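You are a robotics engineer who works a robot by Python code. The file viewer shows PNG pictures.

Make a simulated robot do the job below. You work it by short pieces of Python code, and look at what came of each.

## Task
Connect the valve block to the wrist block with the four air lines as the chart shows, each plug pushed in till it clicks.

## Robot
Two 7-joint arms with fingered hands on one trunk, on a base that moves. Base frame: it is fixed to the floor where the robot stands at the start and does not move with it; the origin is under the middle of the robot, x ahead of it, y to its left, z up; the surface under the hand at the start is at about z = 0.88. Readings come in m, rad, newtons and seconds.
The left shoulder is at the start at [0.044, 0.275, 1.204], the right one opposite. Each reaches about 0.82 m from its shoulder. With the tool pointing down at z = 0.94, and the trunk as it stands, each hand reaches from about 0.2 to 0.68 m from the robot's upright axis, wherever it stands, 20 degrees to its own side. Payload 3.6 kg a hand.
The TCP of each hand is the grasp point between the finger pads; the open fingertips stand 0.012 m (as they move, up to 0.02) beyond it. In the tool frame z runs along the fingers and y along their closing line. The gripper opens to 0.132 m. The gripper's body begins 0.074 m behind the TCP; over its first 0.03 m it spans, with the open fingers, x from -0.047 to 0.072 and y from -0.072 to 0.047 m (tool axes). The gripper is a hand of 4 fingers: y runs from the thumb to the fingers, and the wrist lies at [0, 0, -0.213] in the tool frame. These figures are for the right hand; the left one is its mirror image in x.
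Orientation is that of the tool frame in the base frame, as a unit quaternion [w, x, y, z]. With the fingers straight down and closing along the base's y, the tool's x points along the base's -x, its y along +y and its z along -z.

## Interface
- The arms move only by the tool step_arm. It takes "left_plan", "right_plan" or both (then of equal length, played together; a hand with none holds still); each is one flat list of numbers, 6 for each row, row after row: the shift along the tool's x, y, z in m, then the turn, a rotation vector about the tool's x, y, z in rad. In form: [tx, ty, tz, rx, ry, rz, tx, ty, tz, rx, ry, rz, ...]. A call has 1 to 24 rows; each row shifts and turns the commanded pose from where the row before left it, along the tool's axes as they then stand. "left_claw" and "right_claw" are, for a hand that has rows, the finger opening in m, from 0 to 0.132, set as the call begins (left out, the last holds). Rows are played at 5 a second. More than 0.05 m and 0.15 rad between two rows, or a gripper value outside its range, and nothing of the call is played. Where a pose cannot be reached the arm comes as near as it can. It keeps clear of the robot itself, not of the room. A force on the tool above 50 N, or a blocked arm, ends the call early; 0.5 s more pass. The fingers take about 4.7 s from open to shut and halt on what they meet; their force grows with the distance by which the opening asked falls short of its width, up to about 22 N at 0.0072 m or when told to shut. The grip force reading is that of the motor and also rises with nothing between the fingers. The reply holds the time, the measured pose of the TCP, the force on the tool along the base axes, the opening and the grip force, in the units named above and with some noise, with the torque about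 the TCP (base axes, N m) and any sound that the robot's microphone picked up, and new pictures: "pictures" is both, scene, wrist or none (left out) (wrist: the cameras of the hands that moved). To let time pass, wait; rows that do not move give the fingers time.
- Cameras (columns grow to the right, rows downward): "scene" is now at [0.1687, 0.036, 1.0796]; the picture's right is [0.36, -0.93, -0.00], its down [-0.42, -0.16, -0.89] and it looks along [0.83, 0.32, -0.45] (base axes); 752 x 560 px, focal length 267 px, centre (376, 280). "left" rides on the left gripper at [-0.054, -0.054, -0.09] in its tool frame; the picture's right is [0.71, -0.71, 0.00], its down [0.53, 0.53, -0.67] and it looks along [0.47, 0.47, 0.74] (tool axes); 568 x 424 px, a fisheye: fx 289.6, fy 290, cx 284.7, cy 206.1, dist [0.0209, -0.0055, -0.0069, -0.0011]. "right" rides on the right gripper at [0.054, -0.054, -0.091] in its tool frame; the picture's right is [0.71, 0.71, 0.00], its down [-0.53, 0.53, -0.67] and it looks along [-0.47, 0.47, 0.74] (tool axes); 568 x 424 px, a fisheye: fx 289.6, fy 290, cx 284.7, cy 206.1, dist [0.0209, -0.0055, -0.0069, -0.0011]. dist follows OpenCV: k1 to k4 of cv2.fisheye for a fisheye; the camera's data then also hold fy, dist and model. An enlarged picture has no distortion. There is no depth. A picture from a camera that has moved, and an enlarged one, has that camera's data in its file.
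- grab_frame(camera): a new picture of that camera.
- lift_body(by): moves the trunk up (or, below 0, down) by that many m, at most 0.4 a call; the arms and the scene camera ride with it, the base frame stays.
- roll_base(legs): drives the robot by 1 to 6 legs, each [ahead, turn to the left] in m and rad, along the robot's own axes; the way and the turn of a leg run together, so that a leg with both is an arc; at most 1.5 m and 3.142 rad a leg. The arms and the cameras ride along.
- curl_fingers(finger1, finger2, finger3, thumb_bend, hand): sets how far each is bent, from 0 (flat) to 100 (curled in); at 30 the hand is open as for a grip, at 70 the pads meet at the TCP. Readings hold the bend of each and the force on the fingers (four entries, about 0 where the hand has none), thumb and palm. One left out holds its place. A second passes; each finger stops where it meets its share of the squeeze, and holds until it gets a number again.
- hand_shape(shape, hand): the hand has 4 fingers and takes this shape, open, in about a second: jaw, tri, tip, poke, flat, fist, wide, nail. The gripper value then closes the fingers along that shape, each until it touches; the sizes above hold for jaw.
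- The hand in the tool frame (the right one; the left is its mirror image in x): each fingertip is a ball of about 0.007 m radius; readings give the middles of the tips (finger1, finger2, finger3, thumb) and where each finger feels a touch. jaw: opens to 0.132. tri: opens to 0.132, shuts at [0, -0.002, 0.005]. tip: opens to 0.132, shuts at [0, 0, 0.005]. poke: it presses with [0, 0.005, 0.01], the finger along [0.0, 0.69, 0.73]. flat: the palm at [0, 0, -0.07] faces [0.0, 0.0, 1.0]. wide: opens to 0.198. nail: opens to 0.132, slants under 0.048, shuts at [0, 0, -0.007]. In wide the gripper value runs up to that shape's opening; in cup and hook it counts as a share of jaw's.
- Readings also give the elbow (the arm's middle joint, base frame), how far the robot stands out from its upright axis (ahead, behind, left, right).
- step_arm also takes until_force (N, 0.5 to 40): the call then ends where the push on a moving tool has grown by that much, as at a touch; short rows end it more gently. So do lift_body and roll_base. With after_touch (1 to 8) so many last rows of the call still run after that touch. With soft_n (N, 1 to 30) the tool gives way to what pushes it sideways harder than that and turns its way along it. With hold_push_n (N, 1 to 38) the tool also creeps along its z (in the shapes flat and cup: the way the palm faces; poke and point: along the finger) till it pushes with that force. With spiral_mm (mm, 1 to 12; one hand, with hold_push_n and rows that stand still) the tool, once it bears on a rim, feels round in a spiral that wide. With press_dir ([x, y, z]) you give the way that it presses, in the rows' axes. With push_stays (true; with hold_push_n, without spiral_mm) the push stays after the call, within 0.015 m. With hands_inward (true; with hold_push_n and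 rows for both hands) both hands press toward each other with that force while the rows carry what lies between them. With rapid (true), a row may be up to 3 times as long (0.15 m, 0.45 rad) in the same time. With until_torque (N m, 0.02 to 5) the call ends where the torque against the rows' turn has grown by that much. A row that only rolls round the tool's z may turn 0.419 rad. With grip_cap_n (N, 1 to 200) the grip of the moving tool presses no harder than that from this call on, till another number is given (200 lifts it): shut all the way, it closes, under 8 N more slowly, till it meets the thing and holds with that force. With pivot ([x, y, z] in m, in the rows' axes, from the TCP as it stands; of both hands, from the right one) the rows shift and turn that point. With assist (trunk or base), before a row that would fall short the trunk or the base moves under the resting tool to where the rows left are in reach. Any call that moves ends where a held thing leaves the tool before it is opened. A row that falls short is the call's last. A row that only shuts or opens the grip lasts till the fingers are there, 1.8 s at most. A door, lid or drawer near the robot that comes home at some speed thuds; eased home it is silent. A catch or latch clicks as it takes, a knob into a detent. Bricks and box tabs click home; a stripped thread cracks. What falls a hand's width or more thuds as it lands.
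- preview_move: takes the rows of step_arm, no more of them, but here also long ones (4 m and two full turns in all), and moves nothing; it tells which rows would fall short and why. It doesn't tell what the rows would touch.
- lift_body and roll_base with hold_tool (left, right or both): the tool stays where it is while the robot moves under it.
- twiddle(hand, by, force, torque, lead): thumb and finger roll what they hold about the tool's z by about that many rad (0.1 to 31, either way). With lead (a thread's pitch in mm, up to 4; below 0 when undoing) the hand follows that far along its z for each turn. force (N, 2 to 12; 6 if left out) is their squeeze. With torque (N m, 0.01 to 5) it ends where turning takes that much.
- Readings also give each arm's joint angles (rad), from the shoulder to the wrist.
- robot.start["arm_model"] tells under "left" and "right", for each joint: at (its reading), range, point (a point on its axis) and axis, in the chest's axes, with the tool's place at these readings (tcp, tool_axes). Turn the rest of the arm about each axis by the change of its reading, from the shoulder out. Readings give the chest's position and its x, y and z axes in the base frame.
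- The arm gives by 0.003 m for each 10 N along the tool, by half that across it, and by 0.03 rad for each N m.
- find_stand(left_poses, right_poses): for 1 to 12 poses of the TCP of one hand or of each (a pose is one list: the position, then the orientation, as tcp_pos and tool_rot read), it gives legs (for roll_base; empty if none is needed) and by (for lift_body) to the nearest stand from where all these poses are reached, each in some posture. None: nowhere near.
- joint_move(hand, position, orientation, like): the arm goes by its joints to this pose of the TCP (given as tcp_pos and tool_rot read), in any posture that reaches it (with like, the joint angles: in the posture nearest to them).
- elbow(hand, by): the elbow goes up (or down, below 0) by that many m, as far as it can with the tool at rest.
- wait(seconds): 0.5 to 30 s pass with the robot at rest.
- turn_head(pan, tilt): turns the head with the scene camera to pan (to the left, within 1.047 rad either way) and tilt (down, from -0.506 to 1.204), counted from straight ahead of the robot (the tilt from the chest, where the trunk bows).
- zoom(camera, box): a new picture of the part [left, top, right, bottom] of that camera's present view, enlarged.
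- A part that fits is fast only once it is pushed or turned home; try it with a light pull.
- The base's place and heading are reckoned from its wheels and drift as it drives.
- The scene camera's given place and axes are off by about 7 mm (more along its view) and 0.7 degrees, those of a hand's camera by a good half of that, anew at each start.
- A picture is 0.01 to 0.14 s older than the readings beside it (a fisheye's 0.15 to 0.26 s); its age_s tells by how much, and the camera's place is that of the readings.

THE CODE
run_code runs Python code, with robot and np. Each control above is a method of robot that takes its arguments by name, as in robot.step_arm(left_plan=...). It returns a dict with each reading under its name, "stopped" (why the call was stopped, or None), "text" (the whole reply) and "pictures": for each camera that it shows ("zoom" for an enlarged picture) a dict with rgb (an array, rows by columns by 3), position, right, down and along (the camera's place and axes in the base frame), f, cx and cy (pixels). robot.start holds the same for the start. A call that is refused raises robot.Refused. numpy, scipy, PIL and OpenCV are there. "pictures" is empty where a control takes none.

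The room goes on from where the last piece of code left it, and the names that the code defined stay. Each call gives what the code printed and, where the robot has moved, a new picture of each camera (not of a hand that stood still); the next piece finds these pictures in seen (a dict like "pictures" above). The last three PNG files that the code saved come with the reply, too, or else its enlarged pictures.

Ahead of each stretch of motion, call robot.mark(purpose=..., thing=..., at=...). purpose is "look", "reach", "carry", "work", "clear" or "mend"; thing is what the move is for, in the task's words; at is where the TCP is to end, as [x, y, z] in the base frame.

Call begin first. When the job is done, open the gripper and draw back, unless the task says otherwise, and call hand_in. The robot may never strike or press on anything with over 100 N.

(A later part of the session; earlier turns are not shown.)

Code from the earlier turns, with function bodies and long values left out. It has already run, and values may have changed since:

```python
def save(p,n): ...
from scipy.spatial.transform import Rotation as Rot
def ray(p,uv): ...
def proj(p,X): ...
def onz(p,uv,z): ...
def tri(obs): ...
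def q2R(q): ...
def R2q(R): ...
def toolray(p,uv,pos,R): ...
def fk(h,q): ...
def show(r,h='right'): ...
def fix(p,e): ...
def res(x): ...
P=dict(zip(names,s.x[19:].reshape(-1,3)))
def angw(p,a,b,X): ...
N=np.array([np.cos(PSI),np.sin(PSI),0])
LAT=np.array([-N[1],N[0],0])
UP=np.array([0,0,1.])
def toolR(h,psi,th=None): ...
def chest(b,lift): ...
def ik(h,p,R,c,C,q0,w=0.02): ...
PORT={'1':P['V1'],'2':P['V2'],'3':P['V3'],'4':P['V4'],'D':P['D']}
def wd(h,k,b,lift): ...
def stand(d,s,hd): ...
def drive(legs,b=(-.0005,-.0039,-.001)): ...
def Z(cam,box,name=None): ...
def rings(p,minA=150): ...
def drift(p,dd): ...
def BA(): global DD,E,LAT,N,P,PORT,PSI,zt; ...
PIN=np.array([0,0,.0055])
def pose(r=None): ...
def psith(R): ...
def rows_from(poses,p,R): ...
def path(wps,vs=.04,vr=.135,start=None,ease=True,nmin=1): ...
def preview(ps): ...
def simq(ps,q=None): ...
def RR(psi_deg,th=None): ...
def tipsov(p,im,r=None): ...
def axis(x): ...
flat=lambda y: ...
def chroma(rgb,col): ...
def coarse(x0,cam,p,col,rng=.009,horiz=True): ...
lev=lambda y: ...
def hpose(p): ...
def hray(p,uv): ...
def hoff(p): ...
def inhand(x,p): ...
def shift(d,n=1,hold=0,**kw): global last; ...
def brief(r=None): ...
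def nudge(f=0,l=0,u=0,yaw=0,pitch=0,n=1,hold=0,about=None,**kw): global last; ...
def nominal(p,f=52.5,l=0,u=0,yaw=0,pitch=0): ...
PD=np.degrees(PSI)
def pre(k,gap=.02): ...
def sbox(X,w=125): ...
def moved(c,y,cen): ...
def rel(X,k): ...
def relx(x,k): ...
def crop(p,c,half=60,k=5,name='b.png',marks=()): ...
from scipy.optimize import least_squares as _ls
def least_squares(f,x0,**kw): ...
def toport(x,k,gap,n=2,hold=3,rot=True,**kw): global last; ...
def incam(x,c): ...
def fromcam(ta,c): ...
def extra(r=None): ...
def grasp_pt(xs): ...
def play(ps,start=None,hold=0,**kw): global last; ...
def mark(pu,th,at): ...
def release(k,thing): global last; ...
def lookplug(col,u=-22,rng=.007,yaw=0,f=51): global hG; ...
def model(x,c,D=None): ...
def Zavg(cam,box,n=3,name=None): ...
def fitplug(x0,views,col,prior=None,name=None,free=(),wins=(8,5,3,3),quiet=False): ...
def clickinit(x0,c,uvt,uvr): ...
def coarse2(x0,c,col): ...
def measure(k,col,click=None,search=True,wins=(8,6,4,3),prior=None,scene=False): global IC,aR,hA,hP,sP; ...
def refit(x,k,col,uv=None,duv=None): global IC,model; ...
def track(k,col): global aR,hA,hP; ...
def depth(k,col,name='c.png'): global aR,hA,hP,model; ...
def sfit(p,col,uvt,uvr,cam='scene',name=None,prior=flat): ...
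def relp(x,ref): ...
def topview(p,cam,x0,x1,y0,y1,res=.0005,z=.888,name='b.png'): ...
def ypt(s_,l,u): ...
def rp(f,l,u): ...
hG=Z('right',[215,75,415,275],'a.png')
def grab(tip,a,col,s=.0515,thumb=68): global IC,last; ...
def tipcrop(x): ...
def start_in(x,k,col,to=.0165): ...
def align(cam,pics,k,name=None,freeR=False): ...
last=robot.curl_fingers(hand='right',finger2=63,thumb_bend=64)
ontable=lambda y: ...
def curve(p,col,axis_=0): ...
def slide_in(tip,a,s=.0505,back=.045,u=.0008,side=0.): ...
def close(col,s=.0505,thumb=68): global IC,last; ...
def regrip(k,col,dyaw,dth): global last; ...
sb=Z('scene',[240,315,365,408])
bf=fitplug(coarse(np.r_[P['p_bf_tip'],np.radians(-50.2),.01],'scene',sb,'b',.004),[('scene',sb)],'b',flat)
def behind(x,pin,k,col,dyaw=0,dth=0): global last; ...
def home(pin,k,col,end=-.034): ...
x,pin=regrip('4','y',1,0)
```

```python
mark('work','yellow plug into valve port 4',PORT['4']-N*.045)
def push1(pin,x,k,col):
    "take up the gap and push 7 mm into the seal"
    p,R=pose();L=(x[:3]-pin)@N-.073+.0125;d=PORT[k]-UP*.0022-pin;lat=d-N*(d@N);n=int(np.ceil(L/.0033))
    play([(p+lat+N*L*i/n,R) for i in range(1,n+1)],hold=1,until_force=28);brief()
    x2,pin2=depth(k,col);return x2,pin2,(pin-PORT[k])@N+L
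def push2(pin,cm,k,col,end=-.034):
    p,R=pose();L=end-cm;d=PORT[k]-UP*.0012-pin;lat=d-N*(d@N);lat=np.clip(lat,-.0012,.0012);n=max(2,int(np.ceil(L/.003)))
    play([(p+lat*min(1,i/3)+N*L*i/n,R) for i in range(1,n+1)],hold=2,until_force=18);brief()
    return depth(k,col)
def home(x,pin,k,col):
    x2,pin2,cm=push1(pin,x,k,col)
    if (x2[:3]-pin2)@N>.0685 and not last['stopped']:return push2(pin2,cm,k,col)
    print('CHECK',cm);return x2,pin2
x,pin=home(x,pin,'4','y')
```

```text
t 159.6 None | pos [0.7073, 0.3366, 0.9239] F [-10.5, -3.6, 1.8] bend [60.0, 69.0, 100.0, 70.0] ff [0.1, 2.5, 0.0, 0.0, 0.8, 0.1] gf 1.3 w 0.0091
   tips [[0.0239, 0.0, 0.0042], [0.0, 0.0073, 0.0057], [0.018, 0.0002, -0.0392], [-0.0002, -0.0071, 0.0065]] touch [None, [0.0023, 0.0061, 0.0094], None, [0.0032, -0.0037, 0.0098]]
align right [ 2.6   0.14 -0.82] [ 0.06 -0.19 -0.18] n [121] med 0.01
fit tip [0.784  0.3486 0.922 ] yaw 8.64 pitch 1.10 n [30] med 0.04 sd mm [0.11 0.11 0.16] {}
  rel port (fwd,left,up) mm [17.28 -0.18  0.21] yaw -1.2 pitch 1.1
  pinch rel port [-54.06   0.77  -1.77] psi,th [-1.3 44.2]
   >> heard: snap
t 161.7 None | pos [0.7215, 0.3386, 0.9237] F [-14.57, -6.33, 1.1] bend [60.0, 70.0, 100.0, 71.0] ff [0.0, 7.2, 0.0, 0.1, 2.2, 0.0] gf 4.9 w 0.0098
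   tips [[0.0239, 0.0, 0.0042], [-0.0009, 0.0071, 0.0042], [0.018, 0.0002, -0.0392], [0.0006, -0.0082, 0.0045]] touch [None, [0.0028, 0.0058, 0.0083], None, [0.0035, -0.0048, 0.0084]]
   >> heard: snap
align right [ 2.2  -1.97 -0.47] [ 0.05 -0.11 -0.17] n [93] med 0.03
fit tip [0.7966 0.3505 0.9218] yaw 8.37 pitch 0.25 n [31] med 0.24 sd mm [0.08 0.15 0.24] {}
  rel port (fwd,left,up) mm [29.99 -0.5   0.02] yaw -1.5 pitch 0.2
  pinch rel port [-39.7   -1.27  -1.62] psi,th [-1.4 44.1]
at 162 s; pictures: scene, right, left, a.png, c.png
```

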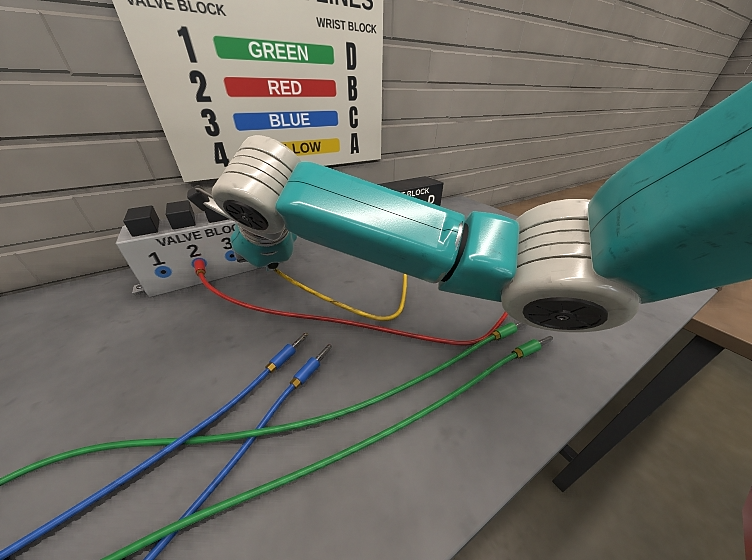

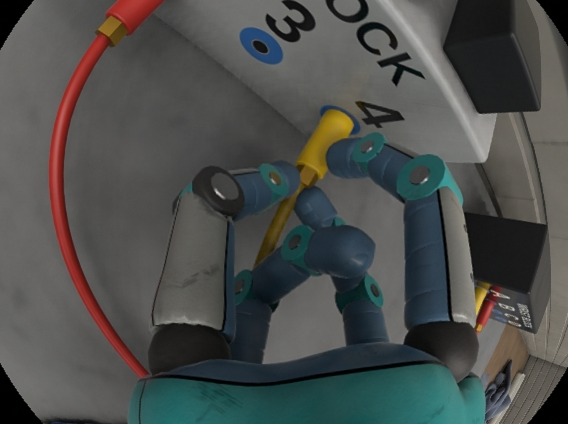

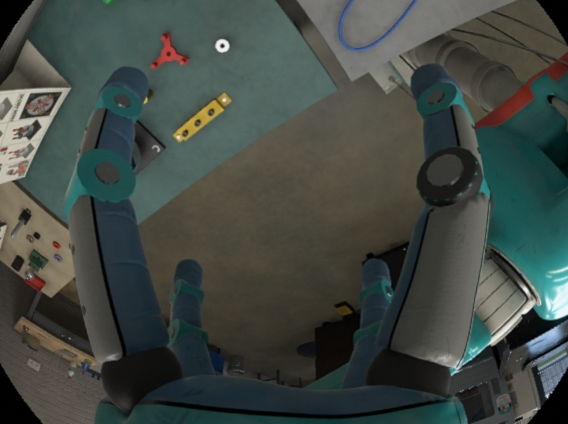

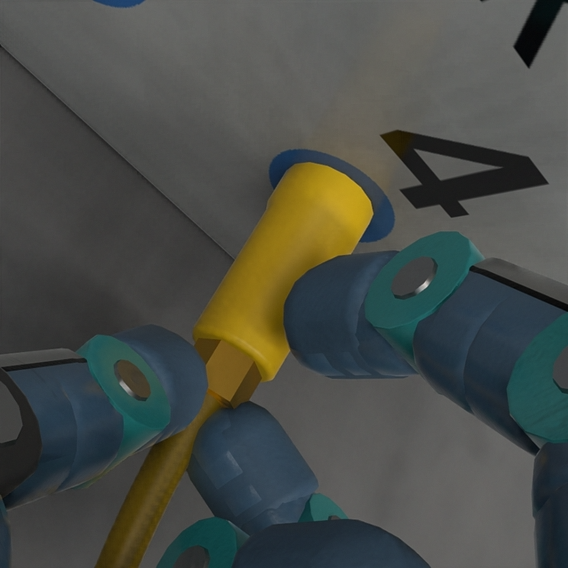

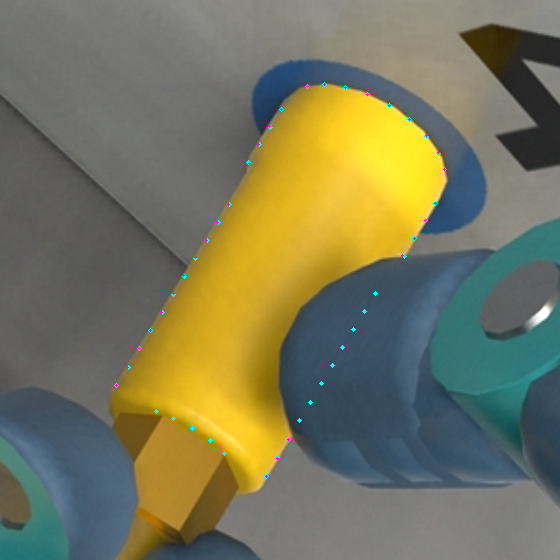

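```python
release('4','yellow plug in port 4')
x,pin=depth('4','y')
TH=np.radians(44)
gp,psi=grasp_pt(bf);gp[:2]+=[-.001,.002];print(gp,psi)
c=np.array(last['chest position']);C=np.array(last['chest axes']).T
b0=PORT['4']-N*.06
ps=path([(b0-N*.02+UP*.045,RR(PD+5,46)),([.63,.42,1.02],RR(45,62))],vs=.04,vr=.14)
q1=simq(ps);print(preview(ps).split('\n')[0])
for tgt,Rt in[(gp+UP*.09,RR(psi,40)),(np.array([.60,.40,1.0]),RR(-10,35))]:
    q2,e1,e2,m,el=ik('right',tgt,Rt,c,C,np.array([1.4,.4,-1.7,1.6,-1.95,1.6,1.0]));print(q2.round(2),e1,e2,m,el)
    for s_ in np.linspace(0,1,7):
        p_,R_,pts,_=fk('right',q1+(q2-q1)*s_);print((C@p_+c).round(2),(C@pts[5]+c).round(2),(C@pts[3]+c).round(2),(C@R_[:,2]).round(2))
```

```text
t 163.3 None | pos [0.7152, 0.3359, 0.9241] F [0.64, -0.08, 0.35] bend [60.0, 62.0, 100.0, 61.0] ff [0.0, 0.0, 0.0, 0.1, 0.0, 0.0] gf 0.2 w 0.0168
   tips [[0.0239, 0.0, 0.0042], [0.0005, 0.0196, 0.0064], [0.018, 0.0002, -0.0392], [-0.0007, -0.0212, 0.0042]] touch None
align right [ 1.86  0.28 -0.04] [ 0.04 -0.14 -0.17] n [91] med 0.03
fit tip [0.7965 0.3507 0.9219] yaw 9.14 pitch 0.44 n [29] med 0.05 sd mm [0.09 0.15 0.26] {}
  rel port (fwd,left,up) mm [29.92 -0.21  0.14] yaw -0.7 pitch 0.4
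  pinch rel port [-46.56   0.74  -1.71] psi,th [-1.3 44.4]
[0.5266 0.3401 0.889 ] -51.25793980448236
0 [ 0.47  0.28 -0.53  1.68 -0.08 -1.38  2.41] e 0.000 0.000 m 0.59 [0.41 0.07 1.02]
3 [ 0.42  0.39 -0.58  2.03  0.04 -1.36  2.25] e 0.000 0.000 m 0.48 [0.41 0.03 1.02]
6 [ 0.43  0.41 -0.66  2.    0.1  -1.05  2.14] e 0.000 0.000 m 0.51 [0.41 0.02 1.03]
every row is in reach
[ 1.62  0.27 -1.84  1.66 -1.71  1.69  1.39] 9.35294131096636e-06 6.991189674559998e-05 0.3182999973718452 [0.5241 0.217  1.2972]
[0.63 0.42 1.02] [0.49 0.28 1.12] [0.41 0.02 1.03] [ 0.62  0.62 -0.47]
[0.57 0.53 1.14] [0.47 0.34 1.14] [0.45 0.06 1.05] [0.47 0.88 0.01]
[0.44 0.59 1.19] [0.45 0.38 1.15] [0.49 0.1  1.09] [-0.07  0.97  0.23]
[0.3  0.58 1.14] [0.43 0.41 1.15] [0.51 0.13 1.14] [-0.62  0.78 -0.01]
[0.26 0.5  1.03] [0.42 0.43 1.14] [0.52 0.17 1.19] [-0.76  0.35 -0.56]
[0.36 0.41 0.94] [0.42 0.44 1.14] [0.53 0.19 1.24] [-0.3  -0.15 -0.94]
[0.53 0.34 0.98] [0.44 0.45 1.14] [0.52 0.22 1.3 ] [ 0.4  -0.5  -0.77]
[ 1.58  0.43 -1.72  1.72 -2.11  1.48  0.68] 3.5723163147848452e-06 4.096717225294536e-05 0.5301080549275821 [0.5438 0.1687 1.3005]
[0.63 0.42 1.02] [0.49 0.28 1.12] [0.41 0.02 1.03] [ 0.62  0.62 -0.47]
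[0.59 0.51 1.14] [0.48 0.33 1.14] [0.45 0.05 1.06] [0.54 0.84 0.02]
[0.48 0.57 1.2 ] [0.47 0.36 1.15] [0.49 0.08 1.09] [0.05 0.97 0.25]
[0.36 0.58 1.16] [0.46 0.39 1.16] [0.52 0.11 1.14] [-0.46  0.89 -0.  ]
[0.33 0.53 1.04] [0.45 0.41 1.16] [0.53 0.13 1.19] [-0.57  0.6  -0.57]
[0.44 0.46 0.96] [0.46 0.42 1.16] [0.54 0.15 1.24] [-0.12  0.22 -0.97]
[0.6 0.4 1. ] [0.48 0.42 1.17] [0.54 0.17 1.3 ] [ 0.56 -0.1  -0.82]
at 163 s; pictures: scene, right, a.png, c.png
```

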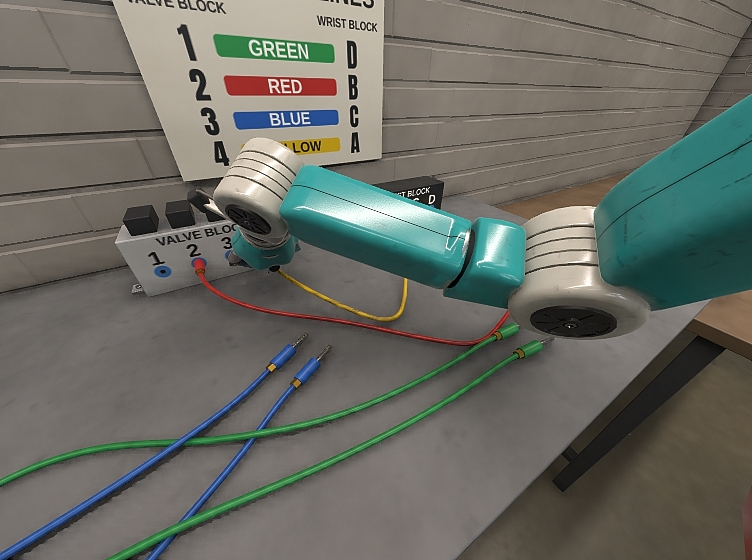

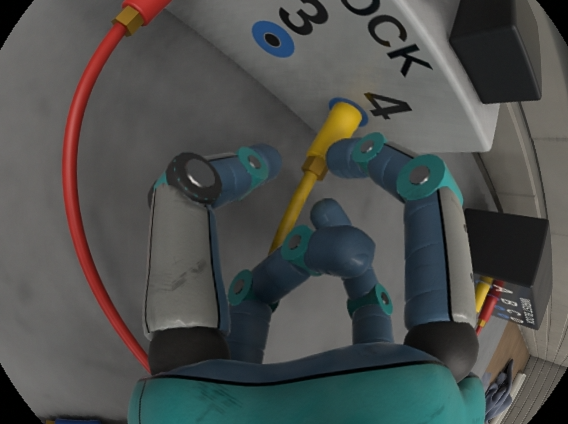

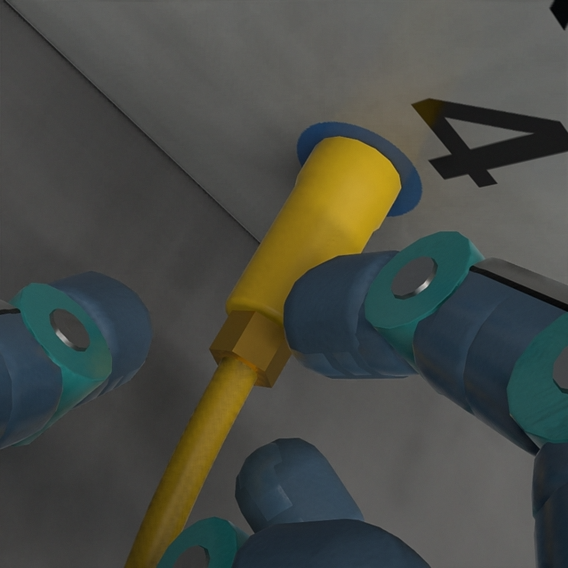

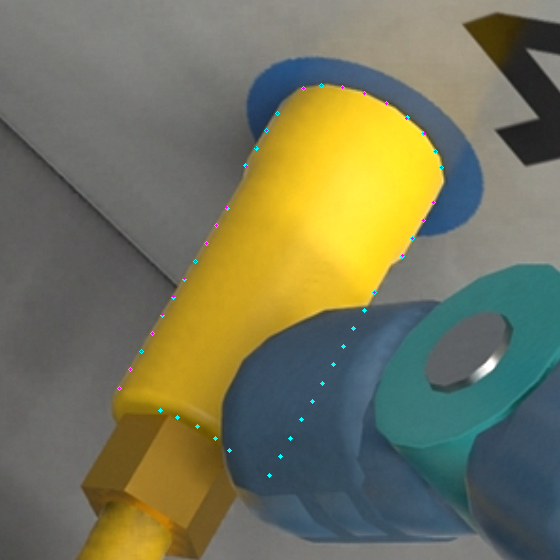

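```python
def sweep(p,R,q0):
    pt=C.T@(p-c);Rt=C.T@R;out=[];q=np.array(q0,float)
    for j3 in np.arange(-.8,-2.51,-.28):
        def f(v):
            qq=np.r_[v[:2],j3,v[2:]];pp,R_,_,_=fk('right',qq);return np.r_[(pp-pt)*10,Rot.from_matrix(R_@Rt.T).as_rotvec()*2]
        s=_ls(f,np.delete(q,2));q=np.r_[s.x[:2],j3,s.x[2:]];out.append((q.copy(),(C@fk('right',q)[2][3]+c)))
    return out
for k in '31CD':
    for dy in(0,12):
        print(k,dy)
        for q,el in sweep(PORT[k]-N*.055,RR(PD+dy,42),[.7,.6,-.8,1.5,.3,-1.,-3.6])[1::1]:print('   ',q.round(2),'B: j5 %.2f j7 %.2f'%(q[4]-np.pi,q[6]+np.pi),el.round(2))
```

```text
3 0
    [ 0.87  0.45 -1.08  1.49  0.25 -1.33 -3.35] B: j5 -2.89 j7 -0.21 [0.5  0.08 1.11]
    [ 1.06  0.52 -1.36  1.49  0.41 -1.26 -3.13] B: j5 -2.73 j7 0.02 [0.53 0.09 1.16]
    [ 1.25  0.54 -1.64  1.49  0.54 -1.15 -2.92] B: j5 -2.60 j7 0.22 [0.55 0.1  1.21]
    [ 1.45  0.49 -1.92  1.49  0.66 -1.03 -2.71] B: j5 -2.48 j7 0.43 [0.55 0.13 1.26]
    [ 1.63  0.39 -2.2   1.48  0.77 -0.87 -2.5 ] B: j5 -2.37 j7 0.65 [0.54 0.18 1.3 ]
    [ 1.79  0.22 -2.48  1.47  0.84 -0.69 -2.25] B: j5 -2.30 j7 0.90 [0.52 0.23 1.33]
3 12
    [ 0.84  0.53 -1.08  1.55  0.31 -1.17 -3.52] B: j5 -2.83 j7 -0.38 [0.5  0.05 1.11]
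    [ 1.04  0.6  -1.36  1.55  0.42 -1.09 -3.29] B: j5 -2.72 j7 -0.15 [0.53 0.06 1.16]
    [ 1.23  0.62 -1.64  1.55  0.5  -0.99 -3.07] B: j5 -2.64 j7 0.07 [0.55 0.08 1.21]
    [ 1.43  0.58 -1.92  1.55  0.56 -0.88 -2.84] B: j5 -2.58 j7 0.31 [0.55 0.11 1.26]
    [ 1.61  0.47 -2.2   1.54  0.59 -0.76 -2.57] B: j5 -2.55 j7 0.57 [0.55 0.15 1.3 ]
    [ 1.77  0.31 -2.48  1.53  0.57 -0.61 -2.23] B: j5 -2.58 j7 0.91 [0.53 0.21 1.34]
1 0
    [ 0.98  0.14 -1.08  1.14  0.21 -1.31 -3.34] B: j5 -2.93 j7 -0.20 [0.48 0.18 1.12]
    [ 1.15  0.21 -1.36  1.15  0.44 -1.24 -3.15] B: j5 -2.70 j7 -0.00 [0.5  0.18 1.16]
    [ 1.32  0.22 -1.64  1.15  0.65 -1.14 -2.96] B: j5 -2.49 j7 0.18 [0.52 0.2  1.2 ]
    [ 1.49  0.18 -1.92  1.15  0.85 -1.01 -2.8 ] B: j5 -2.29 j7 0.34 [0.51 0.22 1.24]
    [ 1.65  0.1  -2.2   1.14  1.05 -0.84 -2.65] B: j5 -2.09 j7 0.49 [0.5  0.26 1.28]
    [ 1.78 -0.04 -2.48  1.13  1.27 -0.65 -2.53] B: j5 -1.88 j7 0.61 [0.47 0.29 1.3 ]
1 12
    [ 0.95  0.24 -1.08  1.25  0.26 -1.18 -3.52] B: j5 -2.88 j7 -0.38 [0.49 0.15 1.11]
    [ 1.12  0.3  -1.36  1.25  0.44 -1.11 -3.3 ] B: j5 -2.70 j7 -0.16 [0.51 0.16 1.16]
    [ 1.3   0.32 -1.64  1.25  0.6  -1.01 -3.1 ] B: j5 -2.54 j7 0.05 [0.53 0.17 1.21]
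    [ 1.48  0.28 -1.92  1.25  0.74 -0.88 -2.89] B: j5 -2.40 j7 0.25 [0.53 0.2  1.25]
    [ 1.65  0.18 -2.2   1.25  0.87 -0.72 -2.69] B: j5 -2.27 j7 0.45 [0.51 0.23 1.29]
    [ 1.79  0.04 -2.48  1.24  0.98 -0.54 -2.46] B: j5 -2.16 j7 0.68 [0.49 0.27 1.31]
C 0
    [ 0.56  1.39 -1.08  1.62  0.61 -0.52 -3.56] B: j5 -2.54 j7 -0.41 [ 0.43 -0.17  1.23]
    [ 0.75  1.42 -1.36  1.63  0.51 -0.46 -3.35] B: j5 -2.63 j7 -0.21 [ 0.45 -0.17  1.26]
    [ 0.95  1.43 -1.64  1.63  0.39 -0.41 -3.13] B: j5 -2.75 j7 0.01 [ 0.46 -0.16  1.28]
    [ 1.15  1.41 -1.92  1.63  0.23 -0.38 -2.86] B: j5 -2.92 j7 0.28 [ 0.47 -0.14  1.3 ]
    [ 1.33  1.35 -2.2   1.62  0.01 -0.36 -2.53] B: j5 -3.13 j7 0.61 [ 0.49 -0.12  1.32]
    [ 1.5   1.26 -2.48  1.61 -0.24 -0.38 -2.13] B: j5 -3.38 j7 1.01 [ 0.51 -0.09  1.33]
C 12
    [ 0.54  1.41 -1.08  1.55  0.95 -0.33 -4.05] B: j5 -2.19 j7 -0.91 [ 0.43 -0.18  1.24]
    [ 0.73  1.44 -1.36  1.56  0.81 -0.25 -3.81] B: j5 -2.33 j7 -0.67 [ 0.44 -0.17  1.26]
    [ 0.93  1.45 -1.64  1.56  0.53 -0.18 -3.44] B: j5 -2.61 j7 -0.30 [ 0.45 -0.16  1.28]
    [ 1.12  1.43 -1.92  1.55  0.03 -0.15 -2.84] B: j5 -3.11 j7 0.30 [ 0.47 -0.15  1.3 ]
    [ 1.31  1.38 -2.2   1.55 -0.54 -0.18 -2.16] B: j5 -3.68 j7 0.98 [ 0.48 -0.13  1.31]
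    [ 1.47  1.29 -2.48  1.54 -0.87 -0.27 -1.69] B: j5 -4.02 j7 1.45 [ 0.5  -0.1   1.33]
D 0
    [ 0.52  1.43 -1.08  1.52  0.77 -0.38 -3.73] B: j5 -2.37 j7 -0.59 [ 0.42 -0.18  1.24]
    [ 0.71  1.46 -1.36  1.52  0.65 -0.31 -3.5 ] B: j5 -2.49 j7 -0.36 [ 0.44 -0.17  1.26]
    [ 0.91  1.47 -1.64  1.52  0.45 -0.26 -3.21] B: j5 -2.69 j7 -0.07 [ 0.45 -0.16  1.28]
    [ 1.1   1.45 -1.92  1.52  0.17 -0.23 -2.83] B: j5 -2.97 j7 0.31 [ 0.46 -0.15  1.3 ]
    [ 1.29  1.4  -2.2   1.51 -0.2  -0.23 -2.35] B: j5 -3.34 j7 0.79 [ 0.48 -0.13  1.31]
    [ 1.45  1.32 -2.48  1.5  -0.55 -0.28 -1.86] B: j5 -3.69 j7 1.28 [ 0.5  -0.11  1.33]
D 12
    [ 0.52  1.44 -1.08  1.42  1.43 -0.25 -4.54] B: j5 -1.71 j7 -1.40 [ 0.42 -0.18  1.24]
    [ 0.7   1.47 -1.36  1.43  1.47 -0.15 -4.48] B: j5 -1.67 j7 -1.34 [ 0.43 -0.18  1.26]
    [ 0.89  1.47 -1.64  1.43  1.47 -0.06 -4.39] B: j5 -1.68 j7 -1.25 [ 0.45 -0.17  1.28]
    [ 1.08  1.46 -1.92  1.43  1.69  0.04 -4.52] B: j5 -1.45 j7 -1.38 [ 0.46 -0.15  1.3 ]
    [ 1.26  1.41 -2.2   1.42  1.67  0.14 -4.39] B: j5 -1.47 j7 -1.25 [ 0.48 -0.14  1.31]
    [ 1.41  1.33 -2.48  1.41  1.72  0.27 -4.31] B: j5 -1.42 j7 -1.17 [ 0.49 -0.11  1.32]
at 163 s; pictures: none, as the robot has not moved
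```

```python
def dev(q1,q2):
    X=np.array([C@fk('right',q1+(q2-q1)*s_)[0]+c for s_ in np.linspace(0,1,41)]);d=X[-1]-X[0];t=np.clip((X-X[0])@d/(d@d),0,1)
    return np.linalg.norm(X-X[0]-t[:,None]*d,axis=1).max().round(3),np.linalg.norm(X-X[0]-np.linspace(0,1,41)[:,None]*d,axis=1).max().round(3),(X[:,2].min()-min(X[0,2],X[-1,2])).round(3),X.min(0).round(2),X.max(0).round(2)
import io,contextlib
q2,e1,e2,m,el=ik('right',gp+UP*.10,RR(psi,36),c,C,np.array([1.4,.4,-1.7,1.6,-1.95,1.6,1.0]));print(q2.round(2),el)
for wp in[([.63,.42,1.02],RR(45,62)),([.54,.48,1.04],RR(75,68)),([.50,.48,1.03],RR(85,65)),([.48,.42,1.02],RR(95,55)),([.52,.40,1.0],RR(85,50))]:
    ps=path([(b0-N*.02+UP*.045,RR(PD+5,46)),wp],vs=.04,vr=.14)
    with contextlib.redirect_stdout(io.StringIO()):q1=simq(ps)
    print(wp[0],len(ps),q1.round(2),dev(q1,q2),preview(ps).split('\n')[0])
```

```text
[ 1.62  0.33 -1.78  1.71 -1.72  1.68  1.38] [0.5324 0.1993 1.3023]
[0.63, 0.42, 1.02] 7 [ 0.43  0.41 -0.66  2.    0.1  -1.05  2.14] (np.float64(0.359), np.float64(0.364), np.float64(-0.039), array([0.27, 0.34, 0.95]), array([0.63, 0.59, 1.2 ])) every row is in reach
[0.54, 0.48, 1.04] 11 [ 0.52  0.52 -0.79  2.02  0.56 -0.72  1.8 ] (np.float64(0.283), np.float64(0.305), np.float64(-0.035), array([0.26, 0.34, 0.95]), array([0.54, 0.56, 1.18])) every row is in reach
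[0.5, 0.48, 1.03] 12 [ 0.53  0.55 -0.83  2.04  0.77 -0.74  1.6 ] (np.float64(0.251), np.float64(0.294), np.float64(-0.034), array([0.26, 0.34, 0.96]), array([0.53, 0.56, 1.18])) every row is in reach
[0.48, 0.42, 1.02] 13 [ 0.5   0.67 -0.74  2.13  1.08 -0.95  1.35] (np.float64(0.252), np.float64(0.299), np.float64(-0.031), array([0.26, 0.34, 0.96]), array([0.53, 0.55, 1.19])) every row is in reach
[0.52, 0.4, 1.0] 12 [ 0.48  0.68 -0.71  2.11  0.94 -1.01  1.49] (np.float64(0.29), np.float64(0.312), np.float64(-0.031), array([0.27, 0.34, 0.96]), array([0.55, 0.55, 1.19])) every row is in reach
at 163 s; pictures: scene
```

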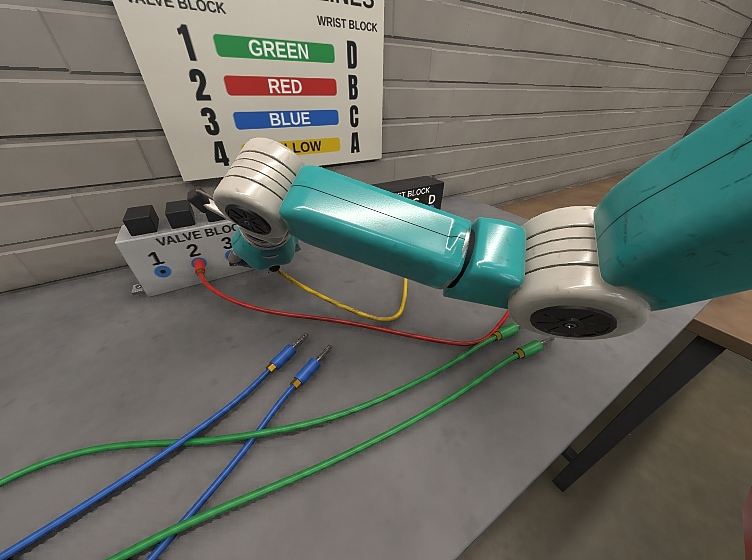

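```python
ps=path([(b0-N*.02+UP*.045,RR(PD+5,46)),([.635,.40,1.02],RR(42,58))],vs=.04,vr=.14)
with contextlib.redirect_stdout(io.StringIO()):q1=simq(ps)
for qm in([1.3,.55,-1.6,1.75,-2.3,.45,0.],[1.3,.55,-1.55,1.8,-2.4,.25,0.],[1.35,.5,-1.55,1.75,-2.5,.7,0.1],[1.2,.6,-1.45,1.85,-2.,.4,0.],[1.4,.5,-1.6,1.75,-2.6,.9,0.2]):
    qm=np.array(qm);p_,R_,pts,_=fk('right',qm);print((C@p_+c).round(3),(C@R_[:,2]).round(2),np.degrees(psith(C@R_)).round(),'roll %.2f'%(C@R_)[2,1],dev(q1,qm),dev(qm,q2)[:3])
```

```text
[0.5   0.53  0.981] [-0.01  0.74 -0.67] [47. 39.] roll -0.61 (np.float64(0.218), np.float64(0.228), np.float64(0.0), array([0.42, 0.4 , 0.98]), array([0.65, 0.58, 1.2 ])) (np.float64(0.045), np.float64(0.048), np.float64(-0.041))
[0.46  0.561 1.04 ] [-0.15  0.87 -0.47] [66. 57.] roll -0.71 (np.float64(0.195), np.float64(0.21), np.float64(0.0), array([0.41, 0.4 , 1.02]), array([0.65, 0.58, 1.23])) (np.float64(0.067), np.float64(0.068), np.float64(-0.04))
[0.535 0.546 1.008] [ 0.21  0.7  -0.68] [46. 44.] roll -0.43 (np.float64(0.219), np.float64(0.25), np.float64(-0.0), array([0.4 , 0.4 , 1.01]), array([0.65, 0.58, 1.22])) (np.float64(0.039), np.float64(0.041), np.float64(-0.029))
[0.453 0.529 1.023] [-0.19  0.81 -0.56] [26. 18.] roll -0.82 (np.float64(0.195), np.float64(0.204), np.float64(0.0), array([0.42, 0.4 , 1.02]), array([0.65, 0.56, 1.21])) (np.float64(0.065), np.float64(0.065), np.float64(-0.046))
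[0.58  0.523 1.009] [ 0.42  0.59 -0.69] [39. 45.] roll -0.27 (np.float64(0.244), np.float64(0.274), np.float64(-0.011), array([0.39, 0.4 , 1.  ]), array([0.65, 0.58, 1.22])) (np.float64(0.031), np.float64(0.032), np.float64(-0.02))
at 163 s; pictures: none, as the robot has not moved
```

```python
mark('reach','blue plug',gp)
ps=path([(b0-N*.02+UP*.045,RR(PD+5,46)),([.575,.455,1.05],RR(62,69))],vs=.04,vr=.14)
play(ps);q1=np.array(last['right_joint angles']);print(q1)
qm=np.array([1.33,.55,-1.55,1.8,-2.35,.3,0.]);p_,R_,pts,_=fk('right',qm);print(C@p_+c,dev(q1,qm))
try:
    last=robot.joint_move(hand='right',position=[float(v) for v in C@p_+c],orientation=R2q(C@R_),like=[float(v) for v in qm]);extra();print(last['right_joint angles'])
    if last['right_joint angles'][5]>0 and not last['stopped']:
        last=robot.joint_move(hand='right',position=[float(v) for v in gp+UP*.10],orientation=R2q(RR(psi,36)),like=[float(v) for v in q2]);extra();print(last['right_joint angles'])
except robot.Refused as e:print('refused',e)
ps=path([(gp+UP*.022,RR(psi))],vs=.03);print(preview(ps+[(gp-RR(psi)@PIN,RR(psi))]))
```

```text
[ 0.438  0.478 -0.716  2.084  0.286 -0.843  1.983]
[0.4667 0.5611 1.0426] (np.float64(0.153), np.float64(0.164), np.float64(0.0), array([0.41, 0.45, 1.04]), array([0.58, 0.57, 1.2 ]))
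[1.299, 0.55, -1.511, 1.806, -2.32, 0.33, -0.058]
[1.618, 0.333, -1.775, 1.71, -1.717, 1.684, 1.379]
every row is in reach
right fingertips at the last pose, as now bent (base frame): [[0.538, 0.328, 0.907], [0.511, 0.328, 0.89], [0.516, 0.355, 0.935], [0.543, 0.355, 0.891]]
at 172 s; pictures: scene, right
```

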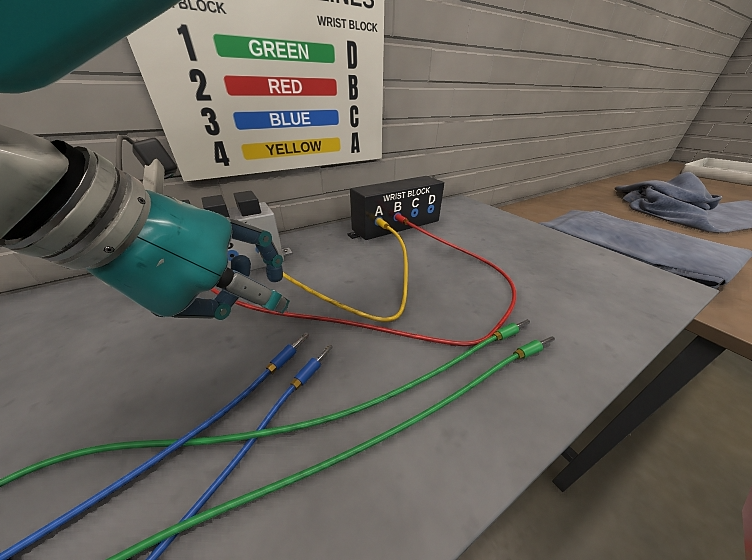

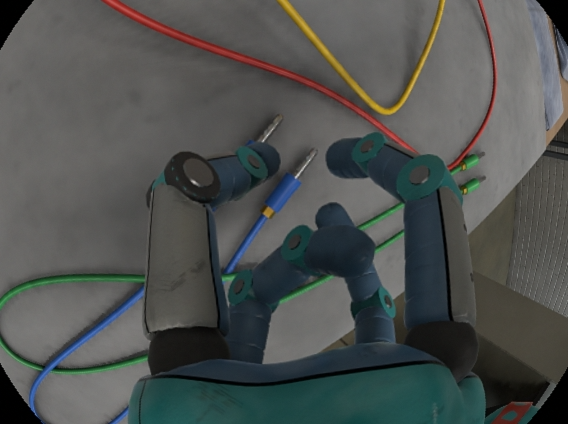

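```python
play(ps);last=robot.curl_fingers(hand='right',finger2=63,thumb_bend=63);brief();print(last['right_joint angles'])
x,tip,a=lookplug('b')
x2=fitplug(x,[('right',hG)],'b',ontable,wins=(8,5,3));inhand(x2,hG);
```

```text
t 173.9 None | pos [0.5252, 0.3445, 0.9155] F [-0.17, -0.02, -0.3] bend [60.0, 63.0, 100.0, 63.0] ff [0.0, 0.0, 0.1, 0.1, 0.0, 0.0] gf 0.1 w 0.015
   tips [[0.0239, 0.0, 0.0042], [0.0003, 0.0184, 0.0058], [0.018, 0.0002, -0.0392], [0.0, -0.0178, 0.005]] touch None
[1.497, 0.136, -1.911, 1.482, -1.81, 1.686, 1.396]
fit tip [0.5579 0.3014 0.8894] yaw -51.85 pitch 0.65 n [47] med 0.15 sd mm [0.06 0.16 0.24] {}
in hand (fwd,left,up) mm: tip [ 50.9  -0.8 -22.6] at pinch [  0.   -0.2 -23.7] yaw -0.7 pitch 1.2
fit tip [0.5579 0.3014 0.8895] yaw -51.85 pitch 0.65 n [47] med 0.11 sd mm [0.06 0.06 0.1 ] {}
in hand (fwd,left,up) mm: tip [ 50.9  -0.8 -22.6] at pinch [  0.   -0.2 -23.7] yaw -0.7 pitch 1.2
at 174 s; pictures: scene, right, a.png, c.png
```

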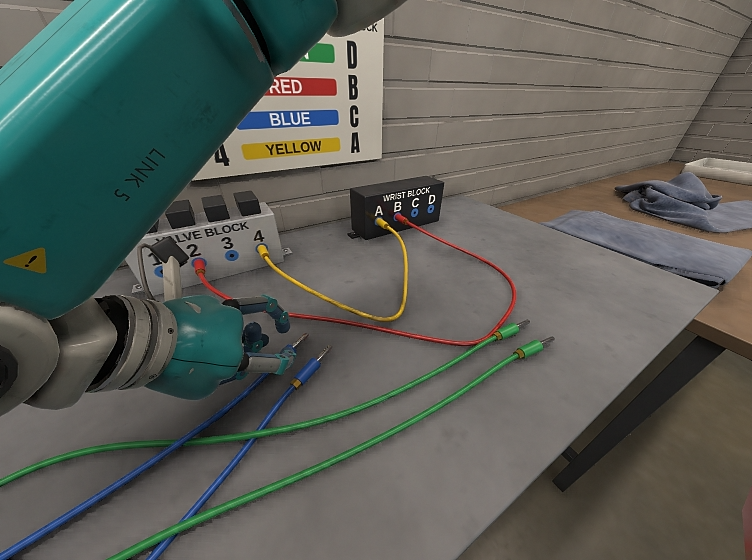

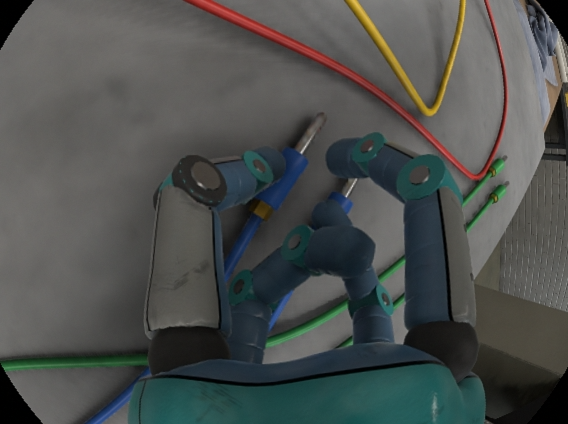

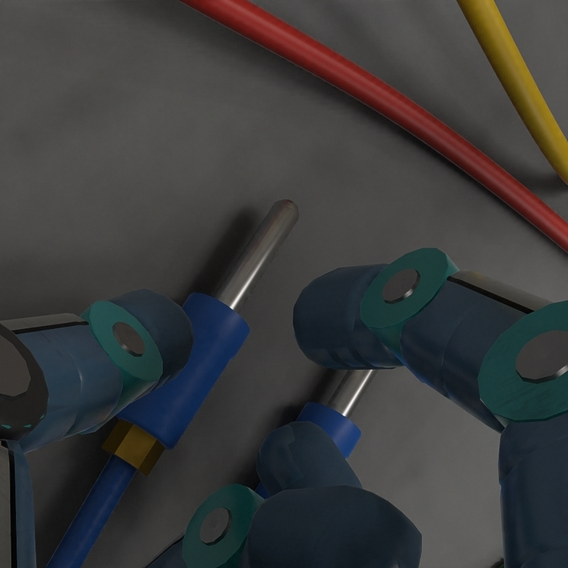

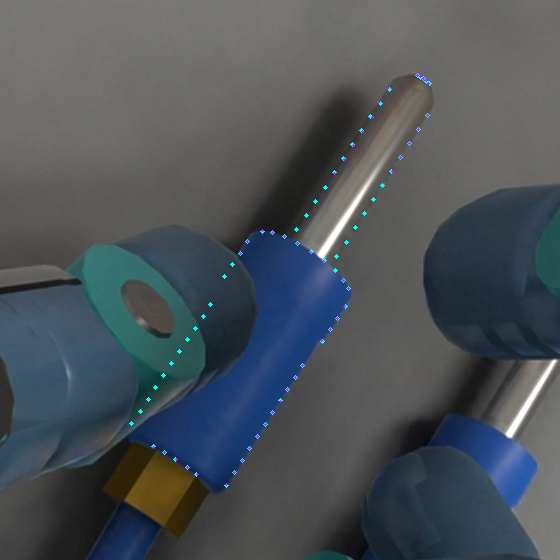

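```python
def down(tip,a,s=.0505,u=.0004):
    at=tip-a*s;yaw=np.degrees(np.arctan2(a[1],a[0]))
    p,R=pose();ps_,th_=psith(R);A=np.array([np.cos(ps_),np.sin(ps_),0]);L=np.cross(UP,A);c=p+R@PIN;ps=[]
    for h_,v_ in[(.7,.2),(1,.55),(1,.85),(1,1)]:
        Q=Rot.from_rotvec(UP*np.radians(yaw)*h_).as_matrix();ps.append((c+(A*at[0]+L*at[1])*h_+UP*(at[2]+u)*v_+Q@(p-c),Q@R))
    play(ps,hold=2);brief()
    return last['right_mean force'][2]<2.5
if down(tip,a):
    x,tip,a=lookplug('b',u=-1,rng=.003);close('b')
p,R=pose();g=p+R@PIN
ps=path([(g+[.008,-.003,.035],RR(-45,44)),([.62,.36,.945],RR(-5,43)),(pre('3',.012)+UP*.001,RR(PD+1,42))],vs=.025,vr=.12)
print(len(ps),preview(ps).split('\n')[0]);simq(ps);
```

```text
t 175.6 None | pos [0.5249, 0.3432, 0.8932] F [0.57, 0.06, 1.03] bend [60.0, 64.0, 100.0, 63.0] ff [0.0, 0.8, 0.0, 0.0, 0.0, 0.0] gf 0.7 w 0.015
   tips [[0.0239, 0.0, 0.0042], [-0.0002, 0.0179, 0.0043], [0.018, 0.0002, -0.0392], [0.0, -0.0178, 0.005]] touch [None, [-0.0035, 0.0358, -0.0027], None, None]
fit tip [0.559  0.3028 0.8894] yaw -51.64 pitch 0.70 n [57] med 0.28 sd mm [0.05 0.12 0.16] {}
in hand (fwd,left,up) mm: tip [49.9 -0.2  0.1] at pinch [ 0.  -0.2 -0.9] yaw 0.1 pitch 1.2
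t 177.9 None | pos [0.523, 0.3429, 0.8952] F [-0.17, 0.2, 2.73] bend [60.0, 69.0, 100.0, 69.0] ff [0.0, 2.7, 0.0, 0.0, 7.3, 0.0] gf 4.4 w 0.0131
   tips [[0.0239, 0.0, 0.0042], [-0.0004, 0.0085, 0.0043], [0.018, 0.0002, -0.0392], [-0.0004, -0.0151, 0.0093]] touch [None, [-0.0004, 0.004, 0.0062], None, [-0.0029, -0.0148, 0.0141]]
fit tip [0.5541 0.2996 0.8897] yaw -59.34 pitch 0.60 n [46] med 0.17 sd mm [0.04 0.12 0.14] {}
in hand (fwd,left,up) mm: tip [49.9 -3.8 -0.1] at pinch [ 0.   2.8 -1. ] yaw -7.6 pitch 1.0
12 every row is in reach
0 [ 1.49  0.12 -1.95  1.46 -1.81  1.65  1.39] e 0.000 0.000 m 0.36 [0.5  0.24 1.24]
3 [ 1.62  0.22 -2.    1.69 -1.94  1.56  1.24] e 0.000 0.000 m 0.45 [0.52 0.23 1.29]
6 [ 1.68  0.32 -2.09  1.78 -2.16  1.36  1.04] e 0.000 0.000 m 0.48 [0.53 0.2  1.32]
9 [ 1.68  0.4  -2.17  1.68 -2.37  1.06  0.79] e 0.000 0.000 m 0.39 [0.54 0.18 1.32]
11 [ 1.63  0.41 -2.18  1.55 -2.41  0.91  0.66] e 0.000 0.000 m 0.38 [0.54 0.17 1.31]
at 179 s; pictures: scene, right, a.png, c.png
```

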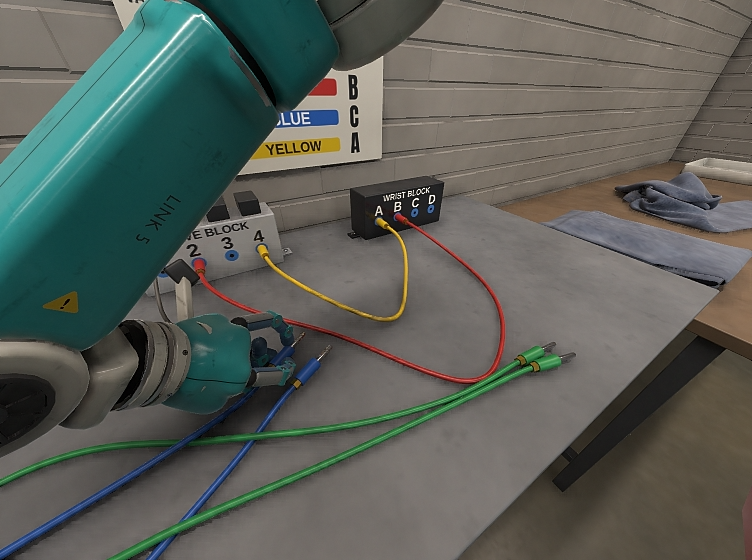

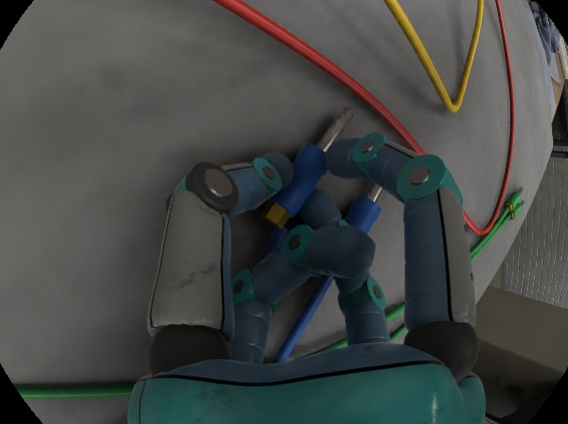

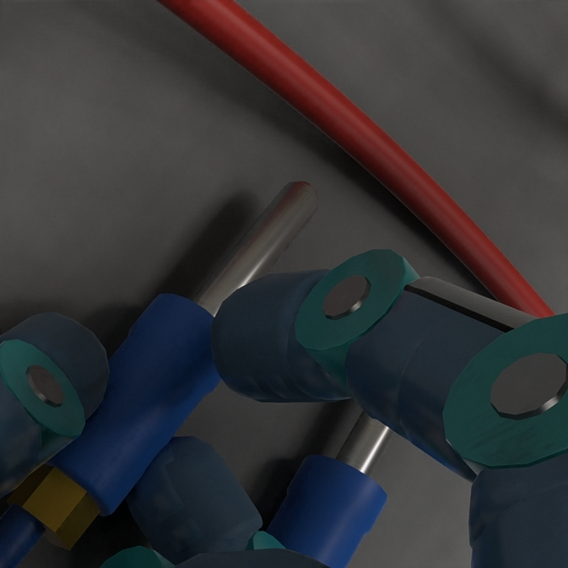

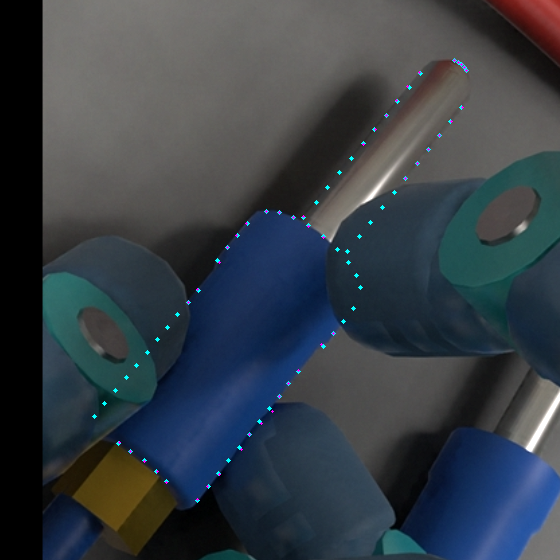

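```python
nudge(u=1.6,hold=1);brief()
close('b',thumb=69)
sg=Z('scene',[465,310,590,403],'b.png')
```

```text
t 179.2 None | pos [0.5251, 0.3427, 0.8949] F [-0.6, 0.3, 0.5] bend [60.0, 63.0, 100.0, 68.0] ff [0.0, 7.8, 0.0, 0.0, 7.6, 0.0] gf 7.6 w 0.0093
   tips [[0.0239, 0.0, 0.0042], [-0.0003, 0.0158, 0.0079], [0.018, 0.0002, -0.0392], [0.0002, -0.0062, 0.0036]] touch [None, [-0.0003, 0.0124, 0.0075], None, [0.0002, -0.0026, 0.0055]]
t 181.2 None | pos [0.5254, 0.3427, 0.8953] F [0.26, 0.26, 0.77] bend [60.0, 64.0, 100.0, 69.0] ff [0.0, 11.3, 0.0, 0.0, 10.9, 0.0] gf 11.1 w 0.0091
   tips [[0.0239, 0.0, 0.0042], [0.0001, 0.016, 0.0071], [0.018, 0.0002, -0.0392], [0.0, -0.0047, 0.0039]] touch [None, [-0.0009, 0.0122, 0.0076], None, [-0.0008, -0.0007, 0.0052]]
fit tip [0.5609 0.3037 0.8892] yaw -44.96 pitch 0.59 n [43] med 0.17 sd mm [0.04 0.1  0.14] {}
in hand (fwd,left,up) mm: tip [49.4  1.6 -1. ] at pinch [ 0.  -4.2 -1.9] yaw 6.7 pitch 1.0
at 181 s; pictures: scene, a.png, c.png, b.png
```

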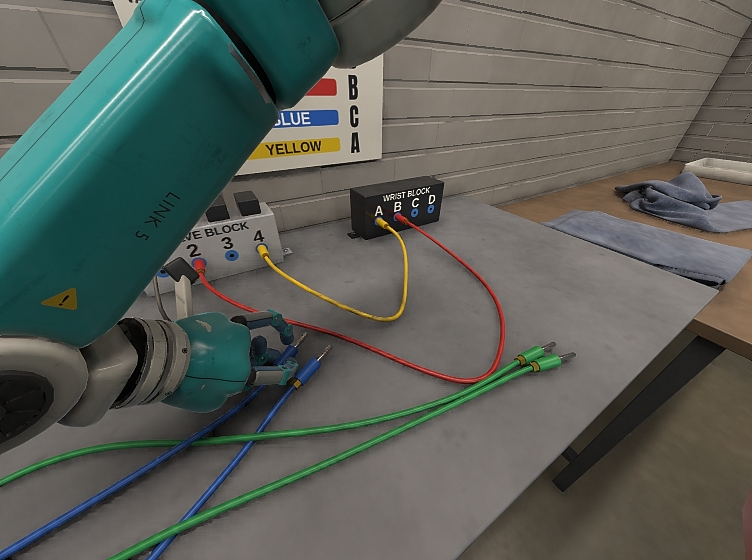

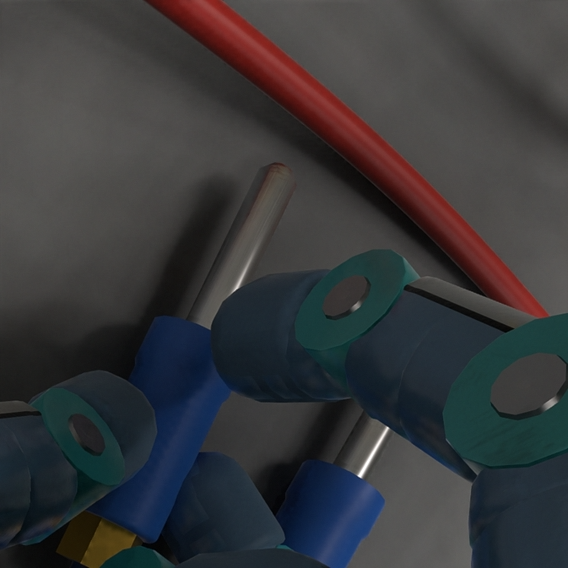

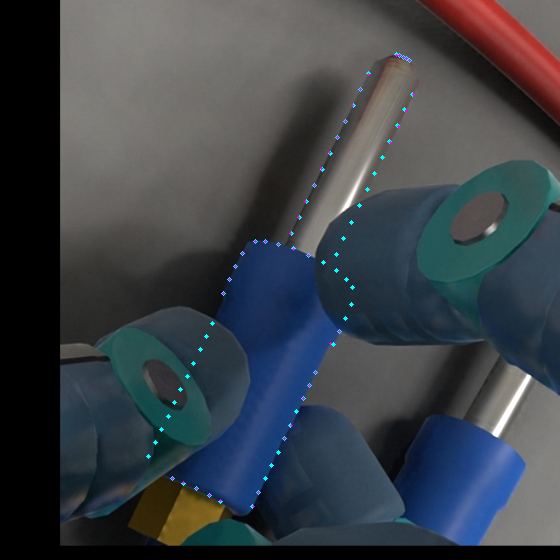

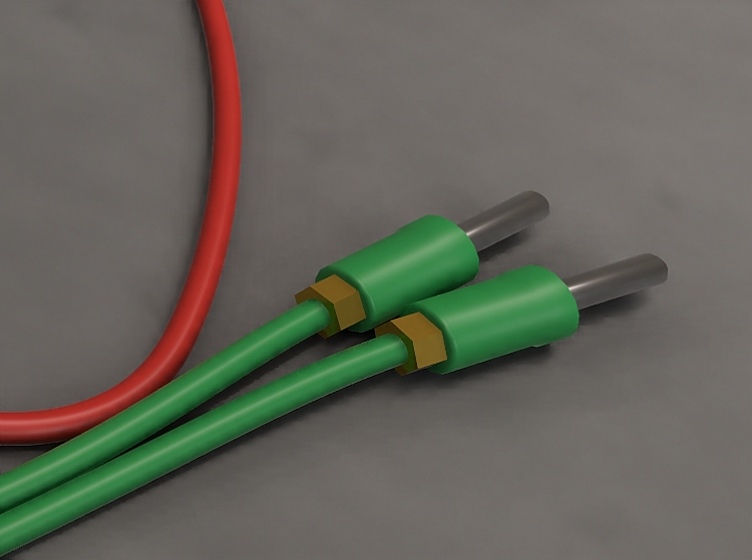

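```python
p,R=pose();g=p+R@PIN
mark('carry','blue plug',pre('3',.012))
ps=path([(g+[.004,-.001,.035],RR(-47,44)),([.62,.36,.945],RR(-8,43)),(pre('3',.012)+UP*.001+LAT*.003,RR(PD-2,42))],vs=.025,vr=.12)
play(ps,hold=3);brief();print(last['right_joint angles'],last['right_elbow'])
if not last['stopped']:x=measure('3','b');tipcrop(x)
```

```text
>> stopped in row 3 (right hand): the held thing left the tool; the commanded pose is now the measured one
STOP stopped in row 3 (right hand): the held thing left the tool; the commanded pose is now the measured one
t 182.1 stopped in row 3 (right hand): the held thing left the tool; the commanded pose is now the measured one | pos [0.5366, 0.344, 0.9343] F [-0.3, -0.2, -0.1] bend [60.0, 74.0, 100.0, 69.0] ff [0.0, 0.0, 0.1, 0.0, 0.1, 0.1] gf 0.0 w 0.0102
   tips [[0.0239, 0.0, 0.0042], [-0.0004, 0.0017, 0.0], [0.018, 0.0002, -0.0392], [0.0001, -0.0082, 0.0054]] touch None
[1.559, 0.183, -1.93, 1.599, -1.868, 1.662, 1.319] [0.5157, 0.2314, 1.2639]
at 182 s; pictures: scene, right
```

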